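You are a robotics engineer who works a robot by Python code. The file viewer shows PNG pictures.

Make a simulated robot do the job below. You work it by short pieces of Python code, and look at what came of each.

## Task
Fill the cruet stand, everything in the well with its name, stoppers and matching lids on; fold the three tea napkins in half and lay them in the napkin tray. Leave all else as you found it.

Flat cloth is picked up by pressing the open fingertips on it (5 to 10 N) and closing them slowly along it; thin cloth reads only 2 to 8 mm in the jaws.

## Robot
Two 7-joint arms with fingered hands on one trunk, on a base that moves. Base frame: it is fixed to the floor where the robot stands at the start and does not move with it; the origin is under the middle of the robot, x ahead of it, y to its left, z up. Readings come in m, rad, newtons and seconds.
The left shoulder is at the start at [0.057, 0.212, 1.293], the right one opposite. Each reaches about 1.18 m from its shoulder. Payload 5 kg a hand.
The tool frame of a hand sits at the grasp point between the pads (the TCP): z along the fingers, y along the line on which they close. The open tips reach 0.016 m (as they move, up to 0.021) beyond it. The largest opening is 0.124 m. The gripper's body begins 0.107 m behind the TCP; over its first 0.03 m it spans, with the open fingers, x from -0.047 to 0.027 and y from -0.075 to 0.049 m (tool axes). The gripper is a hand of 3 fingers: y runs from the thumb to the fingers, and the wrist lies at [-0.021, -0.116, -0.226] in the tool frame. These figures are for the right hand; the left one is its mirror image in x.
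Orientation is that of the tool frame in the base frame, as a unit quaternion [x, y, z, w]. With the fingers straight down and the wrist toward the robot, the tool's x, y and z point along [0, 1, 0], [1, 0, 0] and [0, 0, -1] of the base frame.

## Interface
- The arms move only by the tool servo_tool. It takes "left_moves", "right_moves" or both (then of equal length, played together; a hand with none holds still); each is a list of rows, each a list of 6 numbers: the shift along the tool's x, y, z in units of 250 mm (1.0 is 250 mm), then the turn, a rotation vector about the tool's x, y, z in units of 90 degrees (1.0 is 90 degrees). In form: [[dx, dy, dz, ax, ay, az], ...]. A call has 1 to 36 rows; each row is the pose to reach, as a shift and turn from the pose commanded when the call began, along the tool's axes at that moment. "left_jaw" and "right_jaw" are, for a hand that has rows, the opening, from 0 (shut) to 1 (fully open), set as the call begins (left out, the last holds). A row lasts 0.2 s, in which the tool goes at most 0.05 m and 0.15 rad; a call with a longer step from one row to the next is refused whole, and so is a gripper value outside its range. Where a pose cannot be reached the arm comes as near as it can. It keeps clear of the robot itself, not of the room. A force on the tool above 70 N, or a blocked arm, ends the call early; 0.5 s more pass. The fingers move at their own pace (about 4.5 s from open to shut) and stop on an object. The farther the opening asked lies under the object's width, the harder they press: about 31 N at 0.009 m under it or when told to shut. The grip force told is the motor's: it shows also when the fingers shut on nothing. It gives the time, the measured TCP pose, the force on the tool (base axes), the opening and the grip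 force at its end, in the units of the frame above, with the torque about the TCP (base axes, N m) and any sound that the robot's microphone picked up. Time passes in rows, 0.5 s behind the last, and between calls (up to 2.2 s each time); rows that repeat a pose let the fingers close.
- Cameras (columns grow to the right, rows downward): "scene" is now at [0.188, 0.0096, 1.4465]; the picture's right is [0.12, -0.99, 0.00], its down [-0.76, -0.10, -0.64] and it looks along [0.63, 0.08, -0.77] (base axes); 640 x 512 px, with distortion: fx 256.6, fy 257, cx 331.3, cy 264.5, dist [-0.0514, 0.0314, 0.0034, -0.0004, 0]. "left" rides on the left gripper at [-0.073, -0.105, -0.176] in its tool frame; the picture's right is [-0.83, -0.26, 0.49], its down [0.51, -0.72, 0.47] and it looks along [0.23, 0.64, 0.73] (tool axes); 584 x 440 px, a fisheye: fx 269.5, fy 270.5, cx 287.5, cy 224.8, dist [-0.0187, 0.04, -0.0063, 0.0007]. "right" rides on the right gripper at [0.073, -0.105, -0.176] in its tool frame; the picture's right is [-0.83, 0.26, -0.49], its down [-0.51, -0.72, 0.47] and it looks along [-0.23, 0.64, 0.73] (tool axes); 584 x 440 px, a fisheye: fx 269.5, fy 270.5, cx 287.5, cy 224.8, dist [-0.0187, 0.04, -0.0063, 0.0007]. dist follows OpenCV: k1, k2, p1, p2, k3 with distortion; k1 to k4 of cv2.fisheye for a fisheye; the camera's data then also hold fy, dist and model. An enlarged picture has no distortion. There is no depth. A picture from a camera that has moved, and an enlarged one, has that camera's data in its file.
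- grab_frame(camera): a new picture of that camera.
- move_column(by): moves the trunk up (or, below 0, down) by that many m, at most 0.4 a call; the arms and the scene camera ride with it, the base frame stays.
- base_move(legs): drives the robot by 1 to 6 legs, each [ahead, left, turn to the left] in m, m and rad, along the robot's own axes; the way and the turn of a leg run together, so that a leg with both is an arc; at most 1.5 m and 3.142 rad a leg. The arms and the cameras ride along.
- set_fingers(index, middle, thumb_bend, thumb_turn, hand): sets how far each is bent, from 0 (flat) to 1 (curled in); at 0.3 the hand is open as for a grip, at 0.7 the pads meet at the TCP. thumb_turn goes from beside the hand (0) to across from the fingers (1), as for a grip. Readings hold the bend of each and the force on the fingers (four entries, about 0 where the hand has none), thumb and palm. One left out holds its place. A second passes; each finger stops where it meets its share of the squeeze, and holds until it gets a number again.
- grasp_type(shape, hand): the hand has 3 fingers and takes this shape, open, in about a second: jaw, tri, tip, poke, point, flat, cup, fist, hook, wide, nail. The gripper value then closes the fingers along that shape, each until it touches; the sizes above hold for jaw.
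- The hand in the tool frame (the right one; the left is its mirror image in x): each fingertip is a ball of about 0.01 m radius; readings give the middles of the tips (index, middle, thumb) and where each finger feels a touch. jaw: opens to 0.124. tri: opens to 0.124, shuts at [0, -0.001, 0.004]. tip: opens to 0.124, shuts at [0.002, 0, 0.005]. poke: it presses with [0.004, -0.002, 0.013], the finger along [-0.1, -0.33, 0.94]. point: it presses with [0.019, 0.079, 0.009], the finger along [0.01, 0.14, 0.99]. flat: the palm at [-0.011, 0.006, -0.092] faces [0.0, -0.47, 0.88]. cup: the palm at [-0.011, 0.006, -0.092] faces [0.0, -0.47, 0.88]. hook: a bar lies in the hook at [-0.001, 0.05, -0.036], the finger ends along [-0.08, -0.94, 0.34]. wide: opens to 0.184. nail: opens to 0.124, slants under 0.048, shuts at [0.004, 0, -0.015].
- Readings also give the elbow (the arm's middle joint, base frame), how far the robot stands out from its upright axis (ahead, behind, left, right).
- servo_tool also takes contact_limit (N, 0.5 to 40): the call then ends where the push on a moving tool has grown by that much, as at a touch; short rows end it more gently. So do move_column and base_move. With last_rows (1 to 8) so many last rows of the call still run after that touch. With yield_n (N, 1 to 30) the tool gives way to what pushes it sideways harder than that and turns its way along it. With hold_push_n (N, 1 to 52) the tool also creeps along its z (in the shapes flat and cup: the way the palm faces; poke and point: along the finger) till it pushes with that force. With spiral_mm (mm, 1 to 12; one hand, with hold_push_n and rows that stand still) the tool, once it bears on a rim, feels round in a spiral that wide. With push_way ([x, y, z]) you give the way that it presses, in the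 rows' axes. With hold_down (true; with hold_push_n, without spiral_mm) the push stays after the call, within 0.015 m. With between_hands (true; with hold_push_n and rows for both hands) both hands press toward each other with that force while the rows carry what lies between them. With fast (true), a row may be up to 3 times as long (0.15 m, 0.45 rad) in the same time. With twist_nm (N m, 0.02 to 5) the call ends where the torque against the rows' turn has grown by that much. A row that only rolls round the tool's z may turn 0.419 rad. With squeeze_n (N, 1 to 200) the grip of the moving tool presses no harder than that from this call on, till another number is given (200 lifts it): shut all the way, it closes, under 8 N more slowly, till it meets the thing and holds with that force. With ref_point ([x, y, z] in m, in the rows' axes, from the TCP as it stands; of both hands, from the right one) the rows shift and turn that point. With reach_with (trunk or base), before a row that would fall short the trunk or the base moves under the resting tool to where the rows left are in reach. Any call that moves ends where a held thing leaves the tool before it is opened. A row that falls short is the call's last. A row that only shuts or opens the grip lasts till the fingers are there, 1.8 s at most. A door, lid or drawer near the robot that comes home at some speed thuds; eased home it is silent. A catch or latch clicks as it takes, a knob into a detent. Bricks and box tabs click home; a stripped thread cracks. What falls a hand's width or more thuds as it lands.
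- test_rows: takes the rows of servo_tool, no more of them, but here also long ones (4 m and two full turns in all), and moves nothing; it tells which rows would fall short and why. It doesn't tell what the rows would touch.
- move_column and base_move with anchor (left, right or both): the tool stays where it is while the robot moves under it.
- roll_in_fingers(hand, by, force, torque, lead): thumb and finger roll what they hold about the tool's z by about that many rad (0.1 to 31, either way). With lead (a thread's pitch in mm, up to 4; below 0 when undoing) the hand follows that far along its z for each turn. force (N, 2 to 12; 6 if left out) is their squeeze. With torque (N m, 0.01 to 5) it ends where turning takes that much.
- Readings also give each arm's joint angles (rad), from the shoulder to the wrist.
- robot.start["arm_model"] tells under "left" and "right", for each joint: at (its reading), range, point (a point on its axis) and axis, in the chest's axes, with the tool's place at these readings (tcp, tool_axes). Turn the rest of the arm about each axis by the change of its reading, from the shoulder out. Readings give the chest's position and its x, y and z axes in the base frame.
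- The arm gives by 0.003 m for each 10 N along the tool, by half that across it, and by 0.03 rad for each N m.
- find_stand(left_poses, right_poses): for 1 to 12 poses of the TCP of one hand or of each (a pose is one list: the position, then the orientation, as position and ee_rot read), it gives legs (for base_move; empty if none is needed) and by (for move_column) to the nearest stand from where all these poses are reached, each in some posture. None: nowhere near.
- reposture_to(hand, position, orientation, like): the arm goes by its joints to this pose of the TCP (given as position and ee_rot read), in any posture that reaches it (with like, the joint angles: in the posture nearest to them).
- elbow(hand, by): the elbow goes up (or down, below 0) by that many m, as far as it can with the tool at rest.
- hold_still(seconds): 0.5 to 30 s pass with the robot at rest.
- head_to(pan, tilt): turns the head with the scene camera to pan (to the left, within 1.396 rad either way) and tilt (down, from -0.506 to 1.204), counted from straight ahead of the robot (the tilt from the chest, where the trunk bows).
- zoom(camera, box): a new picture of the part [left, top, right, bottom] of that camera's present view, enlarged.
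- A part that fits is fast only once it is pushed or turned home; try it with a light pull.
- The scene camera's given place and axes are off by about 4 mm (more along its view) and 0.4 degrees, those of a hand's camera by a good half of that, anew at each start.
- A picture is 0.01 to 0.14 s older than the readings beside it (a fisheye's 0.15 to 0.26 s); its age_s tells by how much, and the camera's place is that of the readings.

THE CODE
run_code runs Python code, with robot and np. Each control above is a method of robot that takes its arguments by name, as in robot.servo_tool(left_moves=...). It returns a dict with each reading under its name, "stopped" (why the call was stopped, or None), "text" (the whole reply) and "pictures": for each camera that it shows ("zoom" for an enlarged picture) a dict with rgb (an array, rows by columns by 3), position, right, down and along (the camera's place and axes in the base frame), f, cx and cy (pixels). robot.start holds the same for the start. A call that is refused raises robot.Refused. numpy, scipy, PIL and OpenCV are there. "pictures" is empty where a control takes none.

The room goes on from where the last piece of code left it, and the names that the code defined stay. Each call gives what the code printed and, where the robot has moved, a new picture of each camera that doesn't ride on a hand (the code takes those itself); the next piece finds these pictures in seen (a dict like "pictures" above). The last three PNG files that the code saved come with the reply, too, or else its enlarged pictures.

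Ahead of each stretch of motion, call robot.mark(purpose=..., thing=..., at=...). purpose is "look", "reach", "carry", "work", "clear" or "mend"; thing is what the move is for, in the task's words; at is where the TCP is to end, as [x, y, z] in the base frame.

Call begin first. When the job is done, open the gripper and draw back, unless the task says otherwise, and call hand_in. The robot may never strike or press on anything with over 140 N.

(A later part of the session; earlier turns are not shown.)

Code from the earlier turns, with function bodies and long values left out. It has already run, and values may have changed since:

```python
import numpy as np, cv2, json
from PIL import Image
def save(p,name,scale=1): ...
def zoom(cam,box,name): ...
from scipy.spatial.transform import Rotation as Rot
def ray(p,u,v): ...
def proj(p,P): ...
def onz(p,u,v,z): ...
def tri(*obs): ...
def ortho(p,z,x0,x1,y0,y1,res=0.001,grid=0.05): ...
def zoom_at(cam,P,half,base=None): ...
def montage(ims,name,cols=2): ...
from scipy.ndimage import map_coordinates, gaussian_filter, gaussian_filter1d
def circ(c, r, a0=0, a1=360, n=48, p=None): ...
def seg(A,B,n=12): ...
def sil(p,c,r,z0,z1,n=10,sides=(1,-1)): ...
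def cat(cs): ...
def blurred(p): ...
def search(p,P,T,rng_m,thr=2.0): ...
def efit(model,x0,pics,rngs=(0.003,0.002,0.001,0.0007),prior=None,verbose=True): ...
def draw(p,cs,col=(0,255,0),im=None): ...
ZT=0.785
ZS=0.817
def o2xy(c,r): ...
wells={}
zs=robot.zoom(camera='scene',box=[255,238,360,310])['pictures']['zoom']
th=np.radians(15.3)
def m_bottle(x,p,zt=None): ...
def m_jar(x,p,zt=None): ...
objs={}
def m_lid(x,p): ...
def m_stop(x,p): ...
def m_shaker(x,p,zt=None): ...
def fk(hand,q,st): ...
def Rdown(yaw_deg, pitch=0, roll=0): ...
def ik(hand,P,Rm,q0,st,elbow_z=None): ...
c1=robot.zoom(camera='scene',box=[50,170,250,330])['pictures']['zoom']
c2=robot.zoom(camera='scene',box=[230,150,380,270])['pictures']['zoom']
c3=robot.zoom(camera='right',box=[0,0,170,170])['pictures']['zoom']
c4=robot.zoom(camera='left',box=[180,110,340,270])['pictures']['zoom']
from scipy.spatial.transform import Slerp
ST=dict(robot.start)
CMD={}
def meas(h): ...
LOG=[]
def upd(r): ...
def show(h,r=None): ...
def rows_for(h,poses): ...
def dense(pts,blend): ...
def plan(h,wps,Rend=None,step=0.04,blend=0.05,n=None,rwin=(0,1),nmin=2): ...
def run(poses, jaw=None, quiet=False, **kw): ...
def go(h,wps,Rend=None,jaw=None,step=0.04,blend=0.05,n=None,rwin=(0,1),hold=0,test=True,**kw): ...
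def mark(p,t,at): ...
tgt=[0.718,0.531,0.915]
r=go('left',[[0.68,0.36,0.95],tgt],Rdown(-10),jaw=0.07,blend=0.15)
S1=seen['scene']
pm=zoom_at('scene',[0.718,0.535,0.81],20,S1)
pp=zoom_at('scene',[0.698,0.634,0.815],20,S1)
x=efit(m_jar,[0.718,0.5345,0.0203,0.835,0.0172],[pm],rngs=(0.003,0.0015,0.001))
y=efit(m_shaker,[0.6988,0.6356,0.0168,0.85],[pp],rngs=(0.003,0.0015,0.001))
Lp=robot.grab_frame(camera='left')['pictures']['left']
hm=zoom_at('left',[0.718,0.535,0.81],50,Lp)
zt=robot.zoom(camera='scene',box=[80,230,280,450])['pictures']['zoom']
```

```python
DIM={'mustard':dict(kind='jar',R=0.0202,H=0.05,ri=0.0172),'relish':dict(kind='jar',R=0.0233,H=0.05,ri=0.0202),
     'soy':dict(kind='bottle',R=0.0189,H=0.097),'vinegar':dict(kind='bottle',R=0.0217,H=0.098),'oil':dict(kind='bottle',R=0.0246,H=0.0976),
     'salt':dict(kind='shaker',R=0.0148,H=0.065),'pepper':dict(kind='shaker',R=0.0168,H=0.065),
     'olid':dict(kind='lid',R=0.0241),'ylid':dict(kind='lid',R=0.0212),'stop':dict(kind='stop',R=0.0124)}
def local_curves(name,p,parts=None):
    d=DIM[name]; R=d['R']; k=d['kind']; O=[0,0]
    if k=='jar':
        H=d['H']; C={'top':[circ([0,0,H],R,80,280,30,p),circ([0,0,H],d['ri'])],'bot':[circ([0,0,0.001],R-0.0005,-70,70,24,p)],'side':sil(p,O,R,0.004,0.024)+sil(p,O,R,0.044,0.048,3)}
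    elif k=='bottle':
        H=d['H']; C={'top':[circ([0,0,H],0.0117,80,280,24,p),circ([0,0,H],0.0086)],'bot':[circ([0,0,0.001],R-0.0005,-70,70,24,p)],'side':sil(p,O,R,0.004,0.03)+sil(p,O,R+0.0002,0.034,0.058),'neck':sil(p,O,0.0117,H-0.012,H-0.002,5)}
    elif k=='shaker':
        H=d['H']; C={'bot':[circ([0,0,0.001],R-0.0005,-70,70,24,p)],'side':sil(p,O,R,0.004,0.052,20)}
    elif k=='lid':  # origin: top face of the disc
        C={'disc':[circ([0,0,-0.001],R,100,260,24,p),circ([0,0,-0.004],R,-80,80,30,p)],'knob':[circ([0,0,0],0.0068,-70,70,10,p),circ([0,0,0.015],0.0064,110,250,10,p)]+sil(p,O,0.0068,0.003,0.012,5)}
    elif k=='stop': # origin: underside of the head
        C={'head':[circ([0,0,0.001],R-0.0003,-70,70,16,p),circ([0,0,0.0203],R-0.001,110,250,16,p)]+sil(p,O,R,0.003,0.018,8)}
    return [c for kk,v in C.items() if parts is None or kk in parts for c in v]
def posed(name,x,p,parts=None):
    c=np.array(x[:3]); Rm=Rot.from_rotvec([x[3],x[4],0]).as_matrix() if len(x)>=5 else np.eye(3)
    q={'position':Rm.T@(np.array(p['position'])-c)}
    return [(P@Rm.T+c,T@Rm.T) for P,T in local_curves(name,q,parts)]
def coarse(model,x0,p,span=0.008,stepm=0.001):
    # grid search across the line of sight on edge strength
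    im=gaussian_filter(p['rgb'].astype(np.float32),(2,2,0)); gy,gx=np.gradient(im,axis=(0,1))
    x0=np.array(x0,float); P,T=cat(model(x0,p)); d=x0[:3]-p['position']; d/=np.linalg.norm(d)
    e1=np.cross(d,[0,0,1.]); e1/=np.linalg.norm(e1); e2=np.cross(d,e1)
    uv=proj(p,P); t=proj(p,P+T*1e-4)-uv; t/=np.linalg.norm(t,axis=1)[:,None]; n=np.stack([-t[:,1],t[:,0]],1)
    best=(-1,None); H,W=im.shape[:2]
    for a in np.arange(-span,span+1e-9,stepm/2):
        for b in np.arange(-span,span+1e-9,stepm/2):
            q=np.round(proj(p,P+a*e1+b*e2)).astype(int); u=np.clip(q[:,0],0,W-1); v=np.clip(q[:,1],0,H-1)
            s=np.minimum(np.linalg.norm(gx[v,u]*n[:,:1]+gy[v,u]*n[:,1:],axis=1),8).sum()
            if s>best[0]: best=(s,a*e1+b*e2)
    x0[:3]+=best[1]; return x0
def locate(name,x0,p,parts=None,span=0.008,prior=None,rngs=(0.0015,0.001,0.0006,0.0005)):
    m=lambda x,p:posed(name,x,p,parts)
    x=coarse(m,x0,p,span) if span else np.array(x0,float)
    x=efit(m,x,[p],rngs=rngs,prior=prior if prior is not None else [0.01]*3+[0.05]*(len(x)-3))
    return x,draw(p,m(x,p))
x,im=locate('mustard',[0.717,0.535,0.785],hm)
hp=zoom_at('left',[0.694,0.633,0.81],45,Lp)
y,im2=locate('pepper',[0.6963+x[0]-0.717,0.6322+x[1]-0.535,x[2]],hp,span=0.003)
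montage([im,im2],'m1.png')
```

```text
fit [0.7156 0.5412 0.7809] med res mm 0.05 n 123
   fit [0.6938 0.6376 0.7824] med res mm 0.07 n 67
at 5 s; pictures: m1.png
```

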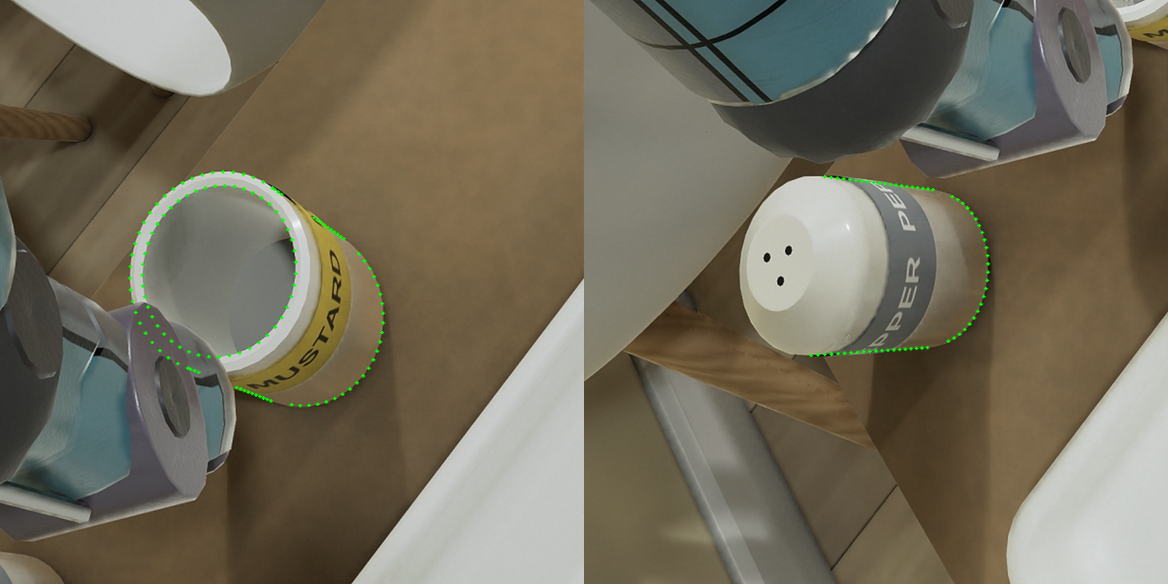

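```python
def grip_off(h): return np.array([0.0037 if h=='left' else -0.0037,0.0005,0])
def close(h,sq=12,n=1,w=0.0,**kw):
    r=run({h:[CMD[h]]*n},{h:w},squeeze_n=sq,**kw)
    print('   tips',ST[h+'_fingertips'],'ff',ST[h+'_finger forces']); return r
Rm=Rdown(-10); c=np.array([0.716,0.5395,0.827]); tgt=c-Rm@grip_off('left')
mark('reach','mustard jar',tgt)
go('left',[tgt+[0,0,0.04],tgt],Rm,step=0.025,blend=0.02)
r=close('left',12)
print(r['text'][:900])
Lp=robot.grab_frame(camera='left')['pictures']['left']
hm=zoom_at('left',[0.716,0.54,0.81],60,Lp)
x,im=locate('mustard',[0.7156,0.5412,0.781,0,0],hm,span=0.004)
pm=zoom_at('scene',[0.718,0.535,0.82],24,S1)
montage([im,pm],'m1.png')
```

```text
left t 6.1 P [0.7152 0.5366 0.8268] cmd-P [-0.3349 -0.657   0.2   ] ang err 0.24 F [0.0, 0.1, -0.2] w 0.0713 gf 0.2 elbow [0.175, 0.647, 1.1291] q [ 0.87  1.18 -0.67  1.57  1.17 -0.78  0.09] stopped: None
   extra {"left joints allow a turn about the tool's z of": [2.793, -2.967]}
left t 8.1 P [0.7153 0.5367 0.8266] cmd-P [-0.4349 -0.757   0.4   ] ang err 0.24 F [0.1, 0.1, -0.2] w 0.0331 gf 12.4 elbow [0.175, 0.647, 1.1291] q [ 0.87  1.19 -0.67  1.57  1.17 -0.78  0.1 ] stopped: None
   extra {'left_mean force': [0.15, -0.01, -0.03], 'left_touch': [[-0.0053, 0.0163, 0.005], [0.0131, 0.0169, 0.0054], [0.0021, -0.0209, 0.0038]], 'right_mean force': [0.04, -0.05, 0.12], "left joints allow a turn about the tool's z of": [2.793, -2.967]}
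   tips [[-0.0087, 0.0242, 0.0048], [0.0143, 0.025, 0.005], [0.0003, -0.0283, 0.0035]] ff [6.8, 3.7, 0.1, 0.0, 10.5, 0.0]
time: 8.1
left_position: [0.7153, 0.5367, 0.8266]
left_ee_rot: [0.765, 0.644, -0.001, -0.001]
left_wrist_force: [0.1, 0.1, -0.2]
left_mean force: [0.15, -0.01, -0.03]
left_ft_torque: [-0.02, 0.0, -0.01]
left_gripper_width: 0.0331
left_grasp_force: 12.4
left_shape: jaw
left_bend: [0.61, 0.6, 0.58, 1.0]
left_finger forces: [6.8, 3.7, 0.1, 0.0, 10.5, 0.0]
left_fingertips: [[-0.0087, 0.0242, 0.0048], [0.0143, 0.025, 0.005], [0.0003, -0.0283, 0.0035]]
left_touch: [[-0.0053, 0.0163, 0.005], [0.0131, 0.0169, 0.0054], [0.0021, -0.0209, 0.0038]]
left_joint angles: [0.867, 1.187, -0.672, 1.571, 1.171, -0.784, 0.096]
left_elbow: [0.175, 0.647, 1.1291]
right_position: [0.6561, -0.349, 0.985]
right_ee_rot: [0.705, 0.709, -0.003, -0.002]
right_wrist_force: [0.1, 0.0, 0.0]
right_mean force: [0.04, -0.05, 0.12]
right_ft_torque: [0.0, 0.03, 0.01]
right_gripper_width: 0.1238
right_grasp_force: 0.1
right_s
   fit [ 0.7147  0.5398  0.7795 -0.0376 -0.04  ] med res mm 0.04 n 93
at 8 s; pictures: scene, m1.png
```

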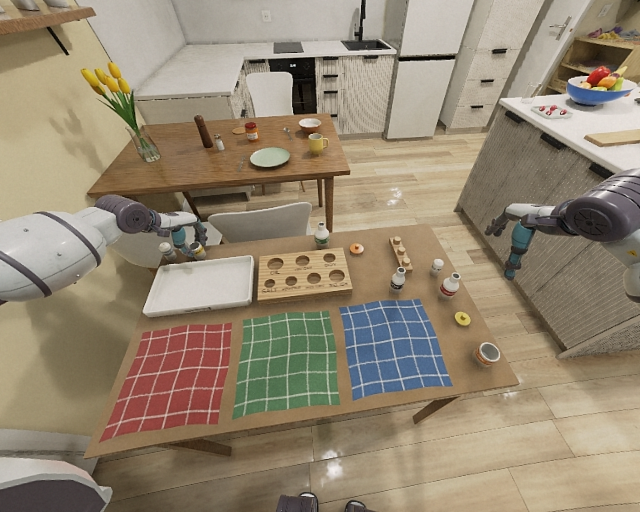

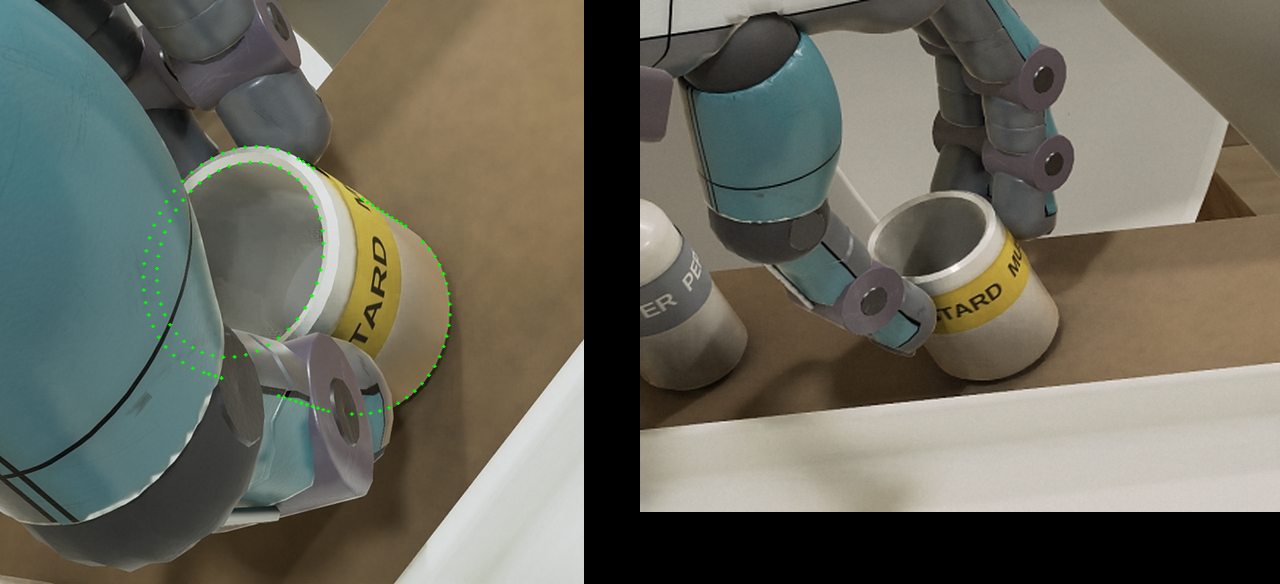

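```python
held={'left':None,'right':None}
def set_held(h,x):
    P,Rm=meas(h); Ro=Rot.from_rotvec([x[3],x[4],0]).as_matrix() if len(x)>3 else np.eye(3)
    held[h]=(Rm.T@(np.array(x[:3])-P),Rm.T@Ro[:,2])
def held_now(h):
    P,Rm=meas(h); c=P+Rm@held[h][0]; a=Rm@held[h][1]
    return np.array([*c,-a[1],a[0]])
set_held('left',x)
P0=CMD['left'][0]; tgt=np.array([0.6446,0.119,0.872])
mark('carry','mustard jar',[0.6446,0.119,0.837])
go('left',[P0+[0,0,0.075],tgt+[0,0,0.03],tgt],blend=0.05)
def cams(h,P,half_s=26,half_h=75):
    S=robot.grab_frame(camera='scene')['pictures']['scene']; Hh=robot.grab_frame(camera=h)['pictures'][h]
    return zoom_at('scene',P,half_s,S),zoom_at(h,P,half_h,Hh),Hh
ps,ph,Hh=cams('left',[0.645,0.12,0.835])
xs=held_now('left'); print(xs)
montage([draw(ps,posed('mustard',xs,ps)),draw(ph,posed('mustard',xs,ph)+[circ([*w[:2],ZS],w[2]) for w in wells.values()])],'m1.png')
```

```text
left t 11.6 P [0.645  0.1191 0.8722] cmd-P [-0.4 -0.1 -0.2] ang err 0.32 F [0.0, 0.2, -0.5] w 0.0331 gf 12.2 elbow [0.2891, 0.5169, 1.0049] q [ 1.    0.75 -0.88  2.1   0.49 -1.39  0.84] stopped: None
   extra {'left_touch': [[-0.0051, 0.0179, 0.0049], [0.0129, 0.0167, 0.0045], [0.0021, -0.0208, 0.0029]], "left joints allow a turn about the tool's z of": [4.014, -0.873]}
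[ 0.6445  0.1223  0.8251 -0.0367 -0.0412]
at 12 s; pictures: scene, m1.png
```

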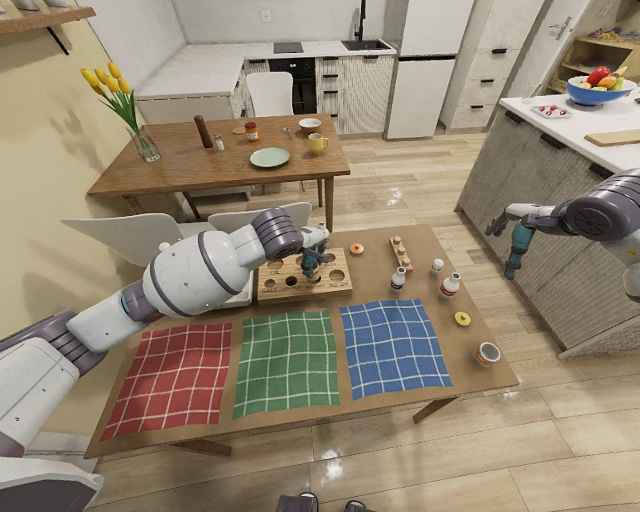

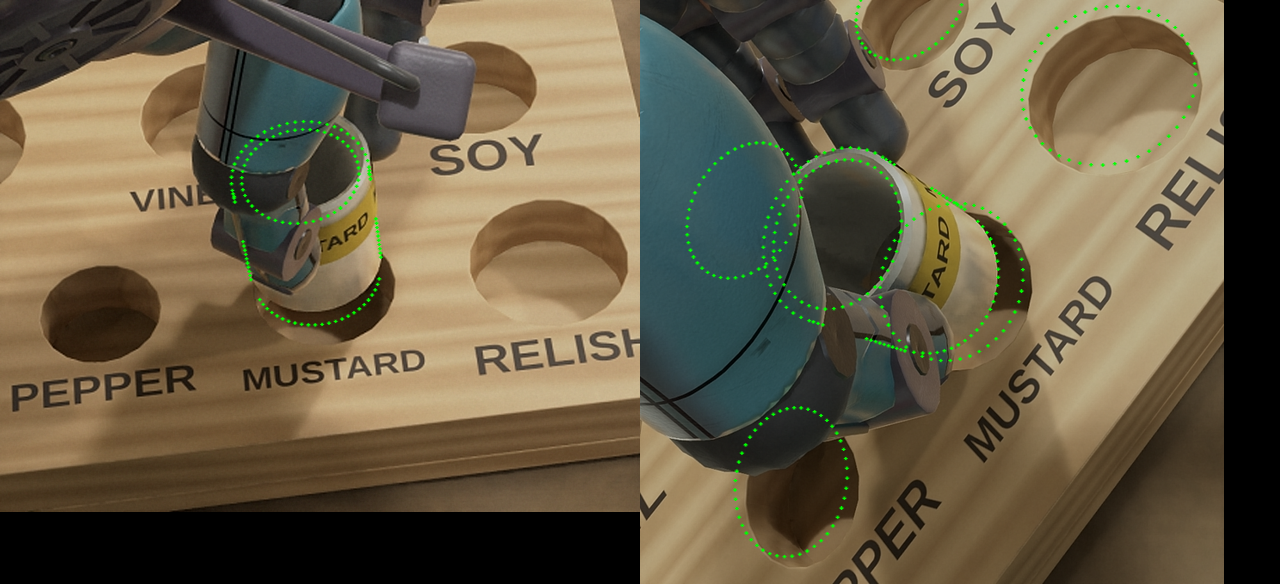

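```python
SC=[np.array([0.7836,0.0448,ZS]),np.array([0.6216,0.0012,ZS]),np.array([0.548,0.2684,ZS])]; SC.append(SC[0]+SC[2]-SC[1])
filled=set()
def stand_curves(p=None):
    cs=[]
    for k,w in wells.items():
        cs.append(circ([w[0],w[1],ZS],w[2],n=40) if k not in filled else circ([w[0],w[1],ZS],w[2],-70,70,16,p))
    return cs+[seg(SC[i],SC[(i+1)%4],20) for i in range(4)]
# refine the stand's outline once, in the first free scene view
zs2=robot.zoom(camera='scene',box=[255,238,360,310])['pictures']['zoom']
def m_out(x,p):
    a=np.array([np.cos(x[4]),np.sin(x[4]),0]); b=np.array([-a[1],a[0],0]); c=np.array([x[0],x[1],ZS])
    C=[c+a*x[2]-b*x[3],c-a*x[2]-b*x[3],c-a*x[2]+b*x[3],c+a*x[2]+b*x[3]]
    return [seg(C[i],C[(i+1)%4],30) for i in range(4)]
xo=efit(m_out,[*(SC[0]+SC[2])[:2]/2,0.084,0.1385,th],[zs],rngs=(0.0015,0.001,0.0006))
SC=[c[0][0] for c in m_out(xo,zs)]; print(np.array(SC),np.degrees(xo[4]))
def corr(p,x):
    q=dict(p); Rw=Rot.from_rotvec(x[3:6]).as_matrix() if len(x)>3 else np.eye(3)
    q['position']=np.array(p['position'])+x[:3]
    for k in ('right','down','along'): q[k]=Rw@np.array(p[k])
    return q
def m_reg(x,p,curves=None):
    Rw=Rot.from_rotvec(x[3:6]).as_matrix() if len(x)>3 else np.eye(3); o=np.array(p['position'])
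    return [((P-o-x[:3])@Rw+o,T@Rw) for P,T in (curves or stand_curves)(p)]
def register(p,x0=None,span=0.006,rot=0.005):
    x0=np.zeros(6) if x0 is None else np.array(x0,float)
    if span:
        c=np.array([0.66,0.155,ZS])
        def mm(y,p): return [(P+(y[:3]-c),T) for P,T in m_reg(x0,p)]
        y=coarse(mm,c,p,span); x0[:3]-=y-c
    return efit(m_reg,x0,[p],rngs=(0.002,0.0012,0.0007,0.0005),prior=[0.005]*3+[rot]*3)
pw=zoom_at('left',[0.66,0.11,0.82],130,Hh)
xl=register(pw); xsn=register(zs2,span=0.002,rot=0.0005)
ph2=corr(ph,xl); ps2=corr(ps,xsn)
x0=xs.copy(); x0[:3]+=xl[:3]+np.cross(xl[3:],xs[:3]-ph['position'])
m=lambda x,p:posed('mustard',x,p)
x=efit(m,x0,[ph2],rngs=(0.001,0.0006,0.0005),prior=[0.01]*3+[0.05]*2)
x=efit(m,x,[ph2,ps2],rngs=(0.002,0.001,0.0006,0.0005),prior=[0.01]*3+[0.05]*2)
print('bottom minus well',(x[:3]-[*wells['mustard'][:2],ZS])*1000,'tilt',np.degrees(x[3:]))
montage([draw(ps2,m(x,ps2)+stand_curves(ps2)),draw(ph2,m(x,ph2)),draw(corr(pw,xl),stand_curves(pw))],'m1.png')
```

```text
fit [0.6662 0.1561 0.0842 0.138  0.2677] med res mm 0.01 n 113
[[0.7839 0.0453 0.817 ]
 [0.6214 0.0008 0.817 ]
 [0.5484 0.2669 0.817 ]
 [0.7109 0.3115 0.817 ]] 15.34033410658528
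   fit [ 0.0014  0.001   0.0045 -0.0006  0.0012 -0.009 ] med res mm 0.03 n 314
   fit [ 0.0003  0.0001 -0.0004  0.      0.0001  0.0001] med res mm 0.11 n 341
   fit [ 0.6461  0.1226  0.8288 -0.0325 -0.0278] med res mm 0.06 n 90
   fit [ 0.6464  0.1227  0.8285 -0.0321 -0.0331] med res mm 0.09 n 185
bottom minus well [ 1.2561  2.3757 11.534 ] tilt [-1.8382 -1.8952]
at 12 s; pictures: m1.png
```

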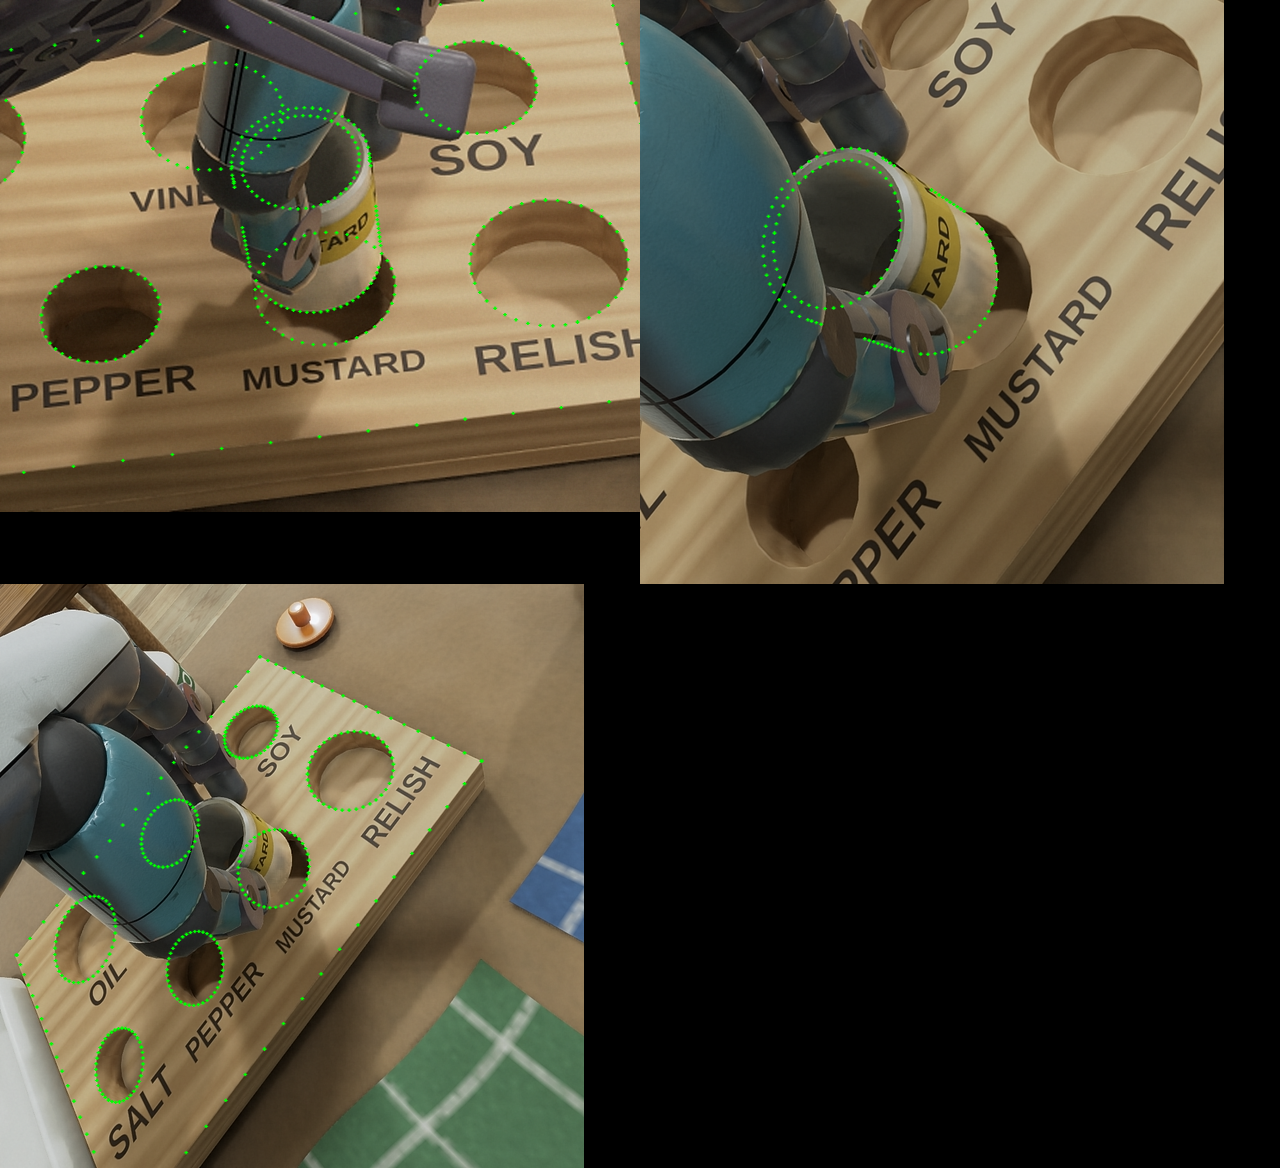

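```python
def aligned(h,x,target,tilt=(0,0)):
    Rc=Rot.from_rotvec([tilt[0]-x[3],tilt[1]-x[4],0]).as_matrix(); lever=meas(h)[1]@held[h][0]
    return CMD[h][0]+(np.array(target)-x[:3])+(lever-Rc@lever), Rc@CMD[h][1]
def insert(h,x,well,name,depth=0.0218,over=0.0008,lim=5):
    P,Rm=aligned(h,x,[*wells[well][:2],ZS]); gap=x[2]-ZS
    mark('carry',name,P-[0,0,depth])
    ps=plan(h,[P+[0,0,min(0.005,gap-0.002)]],Rm,n=2)
    for z in [0.002,-0.001,-0.005,-0.010,-0.015,-0.0185,-0.0205,-depth-over]: ps.append((P+[0,0,z],Rm))
    r=run({h:ps},contact_limit=lim)
    print('   depth reached mm',(P[2]-meas(h)[0][2])*1000,'ff',ST[h+'_finger forces']); return r
r=insert('left',x,'mustard','mustard jar')
```

```text
left t 14.4 P [0.645  0.1158 0.8399] cmd-P [-0.1001 -0.685  -2.2032] ang err 0.41 F [0.2, 0.2, 1.0] w 0.0335 gf 12.4 elbow [0.2901, 0.506, 0.9939] q [ 0.99  0.72 -0.91  2.05  0.47 -1.39  0.82] stopped: stopped in row 10 (left hand): the force on the tool changed by as much as was asked; the commanded pose now lies on the row's line, as far along as the tool got
   extra {'left_touch': [[-0.005, 0.0168, 0.0059], [0.0127, 0.0167, 0.0038], [0.0022, -0.0203, 0.0026]], "left joints allow a turn about the tool's z of": [4.014, -0.873], 'stopped in row 10 (left hand)': "the force on the tool changed by as much as was asked; the commanded pose now lies on the row's line, as far along as the tool got"}
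   depth reached mm 20.39675895350712 ff [6.9, 3.5, 0.0, 0.2, 10.5, 0.0]
at 14 s; pictures: scene
```

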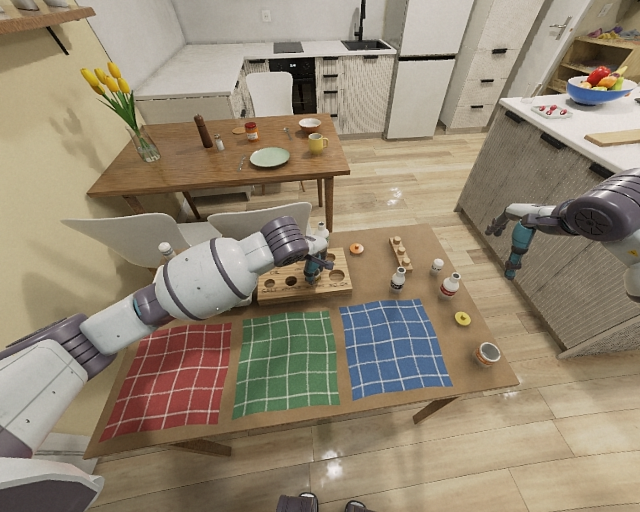

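```python
def release(h,w,name,up):
    mark('clear',name,CMD[h][0]+[0,0,up])
    return run({h:[CMD[h]]},{h:w},quiet=True)
release('left',0.058,'mustard jar',0.07); show('left'); filled.add('mustard'); held['left']=None
CAMOFF={'left':np.array([-0.0012,0.0022,0]),'right':np.zeros(3)}
def grip_off(h): return np.array([0.003 if h=='left' else -0.003,-0.0005,0])
Rm=Rdown(-10); c=np.array([0.6938,0.6376,0.829]); tgt=c+Rm@(CAMOFF['left']-grip_off('left'))
P0=CMD['left'][0]
mark('reach','pepper shaker',tgt)
go('left',[P0+[0,0,0.075],tgt+[0,0,0.085],tgt+[0,0,0.05]],Rm,blend=0.05,rwin=(0.15,0.9))
Lp=robot.grab_frame(camera='left')['pictures']['left']
hp=zoom_at('left',[0.694,0.637,0.81],50,Lp)
y,im2=locate('pepper',[0.6938,0.6376,0.782],hp,span=0.002,prior=[0.01,0.01,0.0005])
S=robot.grab_frame(camera='scene')['pictures']['scene']
ps=zoom_at('scene',[0.645,0.12,0.83],22,S)
xm,im=locate('mustard',[*wells['mustard'][:2],0.795],corr(ps,xsn),parts=['top'],span=0.002,prior=[0.01,0.01,0.01])
montage([im2,im],'m1.png')
```

```text
left t 15.8 P [0.6452 0.1147 0.8393] cmd-P [-0.2  1.1  0.6] ang err 0.00 F [0.1, 0.4, 0.4] w 0.0569 gf 0.1 elbow [0.291, 0.5051, 0.994] q [ 0.99  0.72 -0.91  2.05  0.47 -1.4   0.82] stopped: None
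left t 19.7 P [0.6931 0.6326 0.8788] cmd-P [2.6297 0.395  0.2   ] ang err 0.32 F [0.6, -0.1, 0.3] w 0.0569 gf 0.1 elbow [0.145, 0.669, 1.1781] q [ 0.83  1.31 -0.6   1.49  1.44 -0.78 -0.14] stopped: None
   extra {"left joints allow a turn about the tool's z of": [2.618, -3.142]}
   fit [0.6937 0.639  0.7822] med res mm 0.09 n 59
   fit [0.6442 0.121  0.7981] med res mm 0.00 n 81
at 20 s; pictures: scene, m1.png
```

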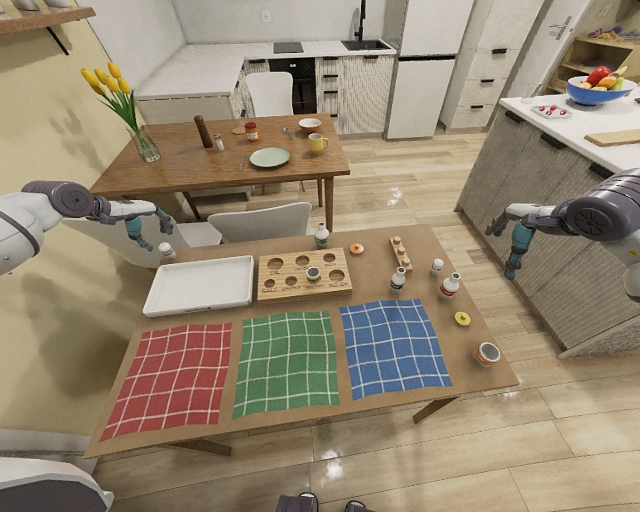

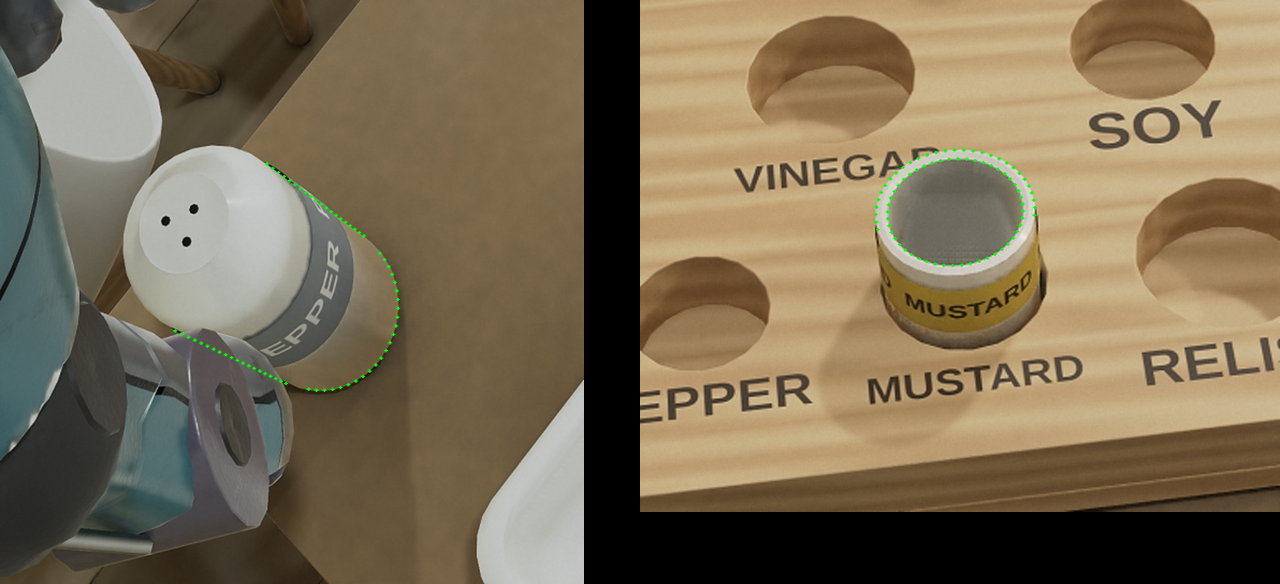

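```python
def cmd_probe(h,Lm=0.25):
    out=[]
    for d in ([0,0,0],[1,0,0],[-1,0,0],[0,0,-1]):
        t=robot.test_rows(**{h+'_moves':[[*(np.array(d)*Lm/0.25).tolist(),0,0,0]]})
        k=[k for k in t if 'fingertips' in k]
        out.append(np.mean(t[k[0]],0) if k else None)
    return out
o=cmd_probe('left'); P,Rm=meas('left')
print(o,P+Rm@np.mean(ST['left_fingertips'],0),CMD['left'][1][:,0],Rm[:,0],(o[1]-o[2])/0.5)
def sync(h): CMD[h]=(meas(h)[0],CMD[h][1])
sync('left')
Rm=Rdown(-10); c=np.array([y[0],y[1],0.829]); tgt=c+Rm@(CAMOFF['left']-grip_off('left'))
go('left',[tgt+[0,0,0.03],tgt],Rm,step=0.02,blend=0.02)
r=close('left',12)
Lp=robot.grab_frame(camera='left')['pictures']['left']
hm=zoom_at('left',[0.694,0.637,0.81],60,Lp)
x,im=locate('pepper',[*y,0,0],hm,span=0.003,prior=[0.01,0.01,0.0005,0.05,0.05])
set_held('left',x); print(held['left'])
montage([im],'m1.png',1)
```

```text
[array([0.7053, 0.6327, 0.874 ]), array([0.7473, 0.8793, 0.874 ]), array([0.663 , 0.3863, 0.874 ]), array([0.7047, 0.6327, 1.124 ])] [0.7053 0.6331 0.8748] [0.1736 0.9848 0.    ] [ 0.1705  0.9854 -0.001 ] [0.1687 0.986  0.    ]
left t 21.0 P [0.6956 0.6345 0.8284] cmd-P [ 0.0107 -0.1449  0.6   ] ang err 0.22 F [0.4, 0.0, -0.3] w 0.0569 gf 0.1 elbow [0.1531, 0.66, 1.1509] q [ 0.8   1.25 -0.61  1.43  1.42 -0.73 -0.19] stopped: None
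   extra {"left joints allow a turn about the tool's z of": [2.443, -3.142]}
left t 23.1 P [0.6957 0.6343 0.8282] cmd-P [-0.0893  0.0551  0.8   ] ang err 0.22 F [0.2, 0.0, 0.0] w 0.0256 gf 12.3 elbow [0.1531, 0.66, 1.1509] q [ 0.8   1.25 -0.61  1.43  1.42 -0.73 -0.19] stopped: None
   extra {'left_mean force': [0.28, 0.02, 0.05], 'left_touch': [[-0.0042, 0.0138, 0.0053], [0.0117, 0.0152, 0.0046], [0.0018, -0.0173, 0.0033]], 'right_mean force': [0.03, 0.05, 0.11], "left joints allow a turn about the tool's z of": [2.443, -3.142]}
   tips [[-0.0082, 0.0199, 0.0049], [0.0157, 0.0208, 0.005], [-0.0003, -0.0248, 0.0027]] ff [6.4, 4.4, 0.0, 0.0, 9.6, 0.1]
   fit [ 0.6919  0.6383  0.7816 -0.0669  0.1247] med res mm 0.06 n 56
(array([ 0.0034, -0.0045,  0.0466]), array([ 0.0856,  0.1126, -0.9899]))
at 23 s; pictures: scene, m1.png
```

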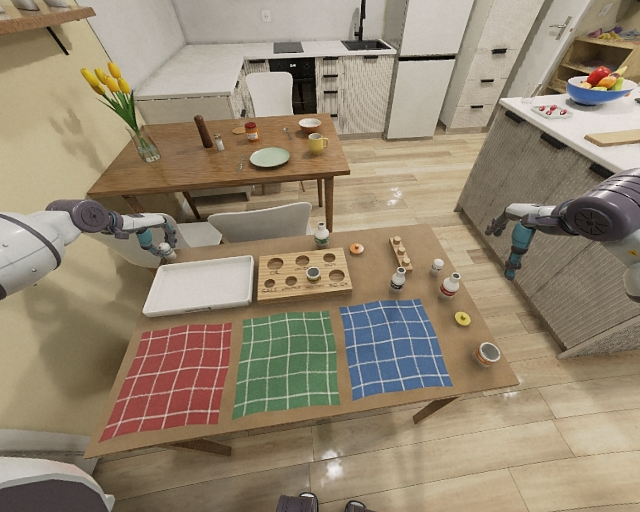

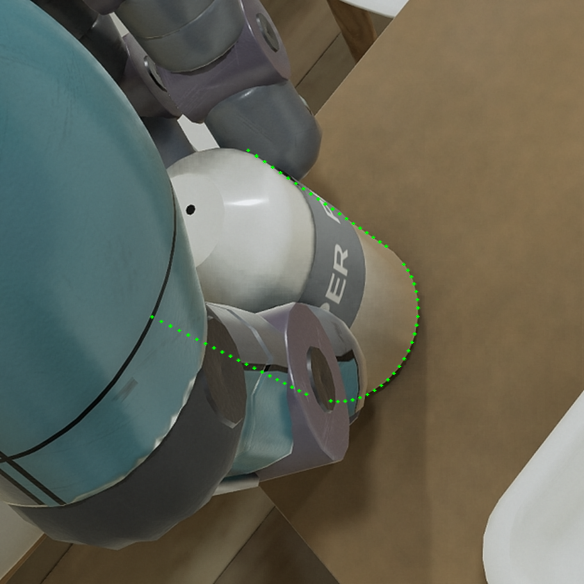

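```python
def scan_z(p,c,R,z0,z1,a=50):
    zs_=np.arange(z0,z1,0.0001); im=blurred(p); vals=[]
    for z in zs_:
        uv=proj(p,circ([c[0],c[1],c[2]+z],R,-a,a,30,p)[0])
        vals.append(np.median(np.stack([map_coordinates(im[:,:,k],[uv[:,1],uv[:,0]],order=1) for k in range(3)],1),0))
    g=np.linalg.norm(gaussian_filter1d(np.array(vals),2,axis=0,order=1),axis=1)
    from scipy.signal import find_peaks
    pk,_=find_peaks(g,height=g.max()*0.25,distance=10)
    return [(round(zs_[i],4),round(g[i],1)) for i in pk]
print('pepper',scan_z(hp,y,0.017,0.01,0.06))
print('mustard',scan_z(pm0:=zoom_at('scene',[0.645,0.12,0.83],22,S),[0.6452+0.0005,0.1206,0.795],0.0204,0.024,0.049))
for k in ('soy','vinegar','oil','salt','relish'):
    p=zoom_at('scene',[*objs[k][:2],0.825],22,S); print(k,scan_z(corr(p,xsn),[*objs[k][:2],ZT],DIM[k]['R']+0.0002,0.008,0.064 if k!='relish' else 0.047))
xt=efit(lambda x,p:[circ([y[0]+x[2],y[1]+x[3],y[2]+x[0]],x[1])],[0.065,0.0085,0,0],[hp],rngs=(0.002,0.001,0.0006),prior=[1,1,0.0002,0.0002])
montage([draw(hp,[circ([y[0],y[1],y[2]+xt[0]],xt[1])])],'m1.png',1)
t=robot.test_rows(left_moves=[[4,0,0,0,0,0]]); print(t['text'])
```

```text
pepper [(np.float64(0.027), np.float32(5.0)), (np.float64(0.0341), np.float32(4.8)), (np.float64(0.0363), np.float32(5.0)), (np.float64(0.0386), np.float32(4.2)), (np.float64(0.0398), np.float32(5.1)), (np.float64(0.0476), np.float32(8.0))]
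mustard [(np.float64(0.0244), np.float32(1.3)), (np.float64(0.0269), np.float32(3.2)), (np.float64(0.0335), np.float32(3.2)), (np.float64(0.0355), np.float32(1.6)), (np.float64(0.0384), np.float32(4.0)), (np.float64(0.0452), np.float32(3.8))]
soy [(np.float64(0.0282), np.float32(11.1)), (np.float64(0.0345), np.float32(3.5)), (np.float64(0.0415), np.float32(3.7)), (np.float64(0.0428), np.float32(10.5)), (np.float64(0.0447), np.float32(3.3)), (np.float64(0.0503), np.float32(8.7))]
vinegar [(np.float64(0.0311), np.float32(9.6)), (np.float64(0.039), np.float32(7.5)), (np.float64(0.0402), np.float32(6.4)), (np.float64(0.0412), np.float32(4.4)), (np.float64(0.0437), np.float32(4.7)), (np.float64(0.0449), np.float32(8.4)), (np.float64(0.053), np.float32(7.4))]
oil [(np.float64(0.0297), np.float32(6.6)), (np.float64(0.0515), np.float32(8.5)), (np.float64(0.0587), np.float32(2.1))]
salt [(np.float64(0.0333), np.float32(10.4)), (np.float64(0.0343), np.float32(11.1)), (np.float64(0.0404), np.float32(9.7))]
relish [(np.float64(0.0247), np.float32(6.0)), (np.float64(0.0296), np.float32(7.1)), (np.float64(0.031), np.float32(6.9)), (np.float64(0.0327), np.float32(6.6)), (np.float64(0.0347), np.float32(6.8)), (np.float64(0.0364), np.float32(7.3)), (np.float64(0.0375), np.float32(7.5)), (np.float64(0.0438), np.float32(5.7))]
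   fit [ 0.0636  0.0088  0.     -0.0001] med res mm 0.02 n 48
left hand would fall short: row 1 (row 1: the arm is stretched; short by 0.771 m and 0.0 rad; no clear posture reaches the last pose from here; with reach_with the robot looks for a place from which the rows are in reach)
left fingertips at the last pose, as now bent (base frame): [[0.882, 1.609, 0.824], [0.887, 1.631, 0.824], [0.839, 1.624, 0.826]]
at 23 s; pictures: scene, m1.png
```

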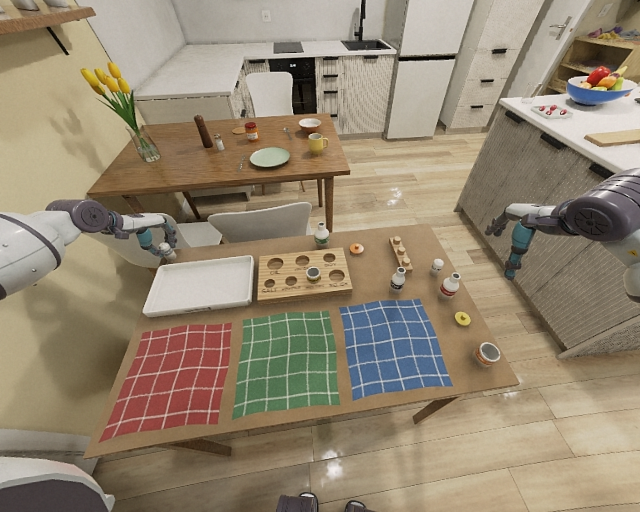

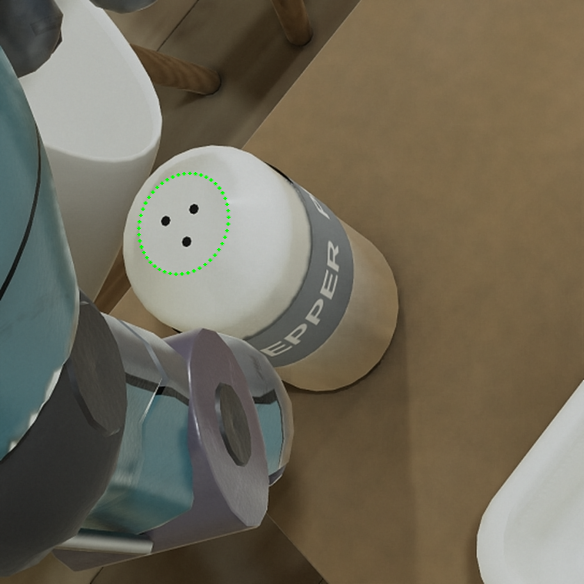

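```python
LAB={'pepper':(0.027,0.0476),'salt':(0.027,0.0476),'soy':(0.0282,0.0503),'vinegar':(0.0311,0.053),'oil':(0.0297,0.0515),'relish':(0.0247,0.0438)}
_lc=local_curves
def local_curves(name,p,parts=None):
    cs=_lc(name,p,parts); d=DIM[name]
    if name in LAB and (parts is None or 'label' in parts): cs=cs+[circ([0,0,z],d['R']+0.0002,-75,75,20,p) for z in LAB[name]]
    if d['kind']=='shaker' and (parts is None or 'top' in parts): cs=cs+[circ([0,0,d.get('Ht',0.0636)],d.get('rt',0.0088),n=30)]
    return cs
def probe(h):
    o=[]
    for d in ([4,0,0],[-4,0,0],[0,4,0],[0,-4,0]):
        t=robot.test_rows(**{h+'_moves':[[*d,0,0,0]]}); k=[k for k in t if 'fingertips' in k]
        o.append(np.mean(t[k[0]],0))
    ex=(o[0]-o[1])/2; ey=(o[2]-o[3])/2; M=np.stack([ex,ey,np.cross(ex,ey)],1); u,s,vt=np.linalg.svd(M); Rm=u@vt
    P=np.mean(o,0)-Rm@np.mean(ST[h+'_fingertips'],0)
    CMD[h]=(P,Rm); return P,Rm
print(probe('left'),meas('left'))
x,im=locate('pepper',[*y,0,0],hm,span=0.003,prior=[0.01,0.01,0.0005,0.05,0.05])
set_held('left',x); print(held['left'])
WOFF={'left':np.array([-0.002,-0.0004,-0.0035]),'right':np.zeros(3)}  # told frame minus stand frame
def carry_pose(h,target,Rm=None):
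    # pose that stands the held thing upright with its origin at target (told frame)
    Rm=CMD[h][1] if Rm is None else Rm
    a=Rm@held[h][1]; Rc=Rot.from_rotvec(np.cross(a,[0,0,1])).as_matrix(); Rn=Rc@Rm
    return np.array(target)-Rn@held[h][0],Rn
```

```text
(array([0.6955, 0.6343, 0.8287]), array([[ 0.1684,  0.9857,  0.0022],
       [ 0.9857, -0.1684, -0.0002],
       [ 0.0002,  0.0022, -1.    ]])) (array([0.6957, 0.6343, 0.8282]), array([[ 0.1705,  0.9854,  0.0013],
       [ 0.9854, -0.1705, -0.0015],
       [-0.0013,  0.0015, -1.    ]]))
   fit [ 0.6934  0.6387  0.7812 -0.0137 -0.0077] med res mm 0.08 n 104
(array([ 0.004 , -0.0031,  0.047 ]), array([ 0.0109, -0.0084, -0.9999]))
at 23 s; pictures: scene
```

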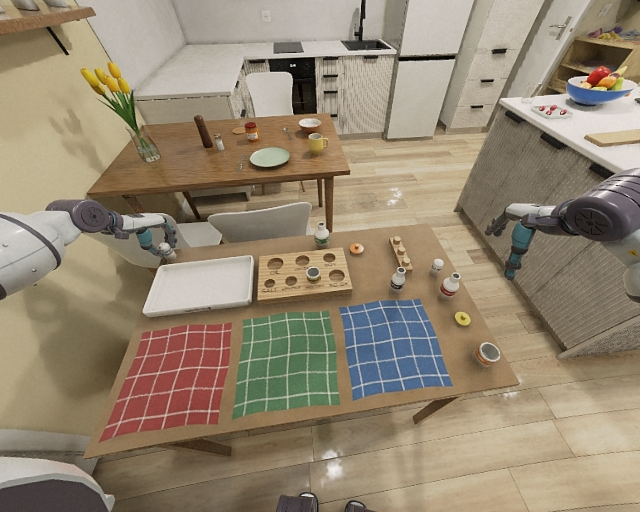

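```python
XREG={'left':xl.copy(),'right':np.zeros(6)}
def measure(h,name,Pc,tilt=True,use_scene=True,parts=None,hs=26,hh=75,span=0.003):
    ps,ph,Hh=cams(h,Pc,hs,hh)
    pw=zoom_at(h,[Pc[0]*0.6+0.666*0.4,Pc[1]*0.6+0.156*0.4,0.82],130,Hh)
    zs_=robot.zoom(camera='scene',box=[255,238,360,310])['pictures']['zoom']
    xh=register(pw,XREG[h],span=0.006); XREG[h]=xh; xs_=register(zs_,span=0.002,rot=0.0005)
    ph2=corr(ph,xh); ps2=corr(ps,xs_); xs=held_now(h)
    x0=xs.copy(); x0[:3]+=xh[:3]+np.cross(xh[3:],xs[:3]-ph['position'])
    WOFF[h]=xs[:3]-x0[:3]
    m=lambda x,p:posed(name,x,p,parts)
    if span: x0=coarse(m,x0,ph2,span)
    x=efit(m,x0,[ph2],rngs=(0.0015,0.001,0.0006,0.0005),prior=[0.003]*3+[0.04]*2)
    if use_scene: x=efit(m,x,[ph2,ps2],rngs=(0.0015,0.001,0.0006,0.0005),prior=[0.01]*3+[0.05]*2)
    montage([draw(ps2,m(x,ps2)),draw(ph2,m(x,ph2)),draw(corr(pw,xh),stand_curves(pw))],'m1.png',3)
    return x,ps2,ph2
def carry_to_well(h,well,name,Rm=None,up=0.075,over=0.035,via=()):
    P,Rn=carry_pose(h,np.array([*wells[well][:2],ZS+0.011])+WOFF[h],Rm); P0=CMD[h][0]
    mark('carry',name,P-[0,0,0.033])
    go(h,[P0+[0,0,up],*via,P+[0,0,over],P],Rn,blend=0.05,rwin=(0.12,0.9))
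    x,ps2,ph2=measure(h,well,[*wells[well][:2],0.84])
    print('bottom minus well',(x[:3]-[*wells[well][:2],ZS])*1000,'tilt',np.degrees(x[3:]))
    return x
x=carry_to_well('left','pepper','pepper shaker')
```

```text
left t 26.8 P [0.6276 0.1817 0.8719] cmd-P [-0.0409  0.1133 -0.5139] ang err 0.11 F [0.4, 0.2, -0.3] w 0.0248 gf 12.0 elbow [0.2471, 0.5619, 1.026] q [ 0.93  0.87 -0.8   2.15  0.55 -1.34  0.81] stopped: None
   extra {'left_touch': [[-0.004, 0.0137, 0.0051], [0.0112, 0.0146, 0.0049], [0.0021, -0.0171, 0.0036]], "left joints allow a turn about the tool's z of": [4.014, -0.873]}
   fit [ 0.0018  0.0006  0.0044 -0.0008  0.0006 -0.0097] med res mm 0.01 n 284
   fit [ 0.0003 -0.     -0.0003  0.0001 -0.      0.0002] med res mm 0.01 n 328
   fit [ 0.6287  0.1865  0.8241 -0.0075  0.0249] med res mm 0.11 n 106
   fit [ 0.628   0.1861  0.8262 -0.0023  0.0181] med res mm 0.12 n 198
bottom minus well [ 1.0948 -1.1681  9.1701] tilt [-0.1327  1.0372]
at 27 s; pictures: scene, m1.png
```

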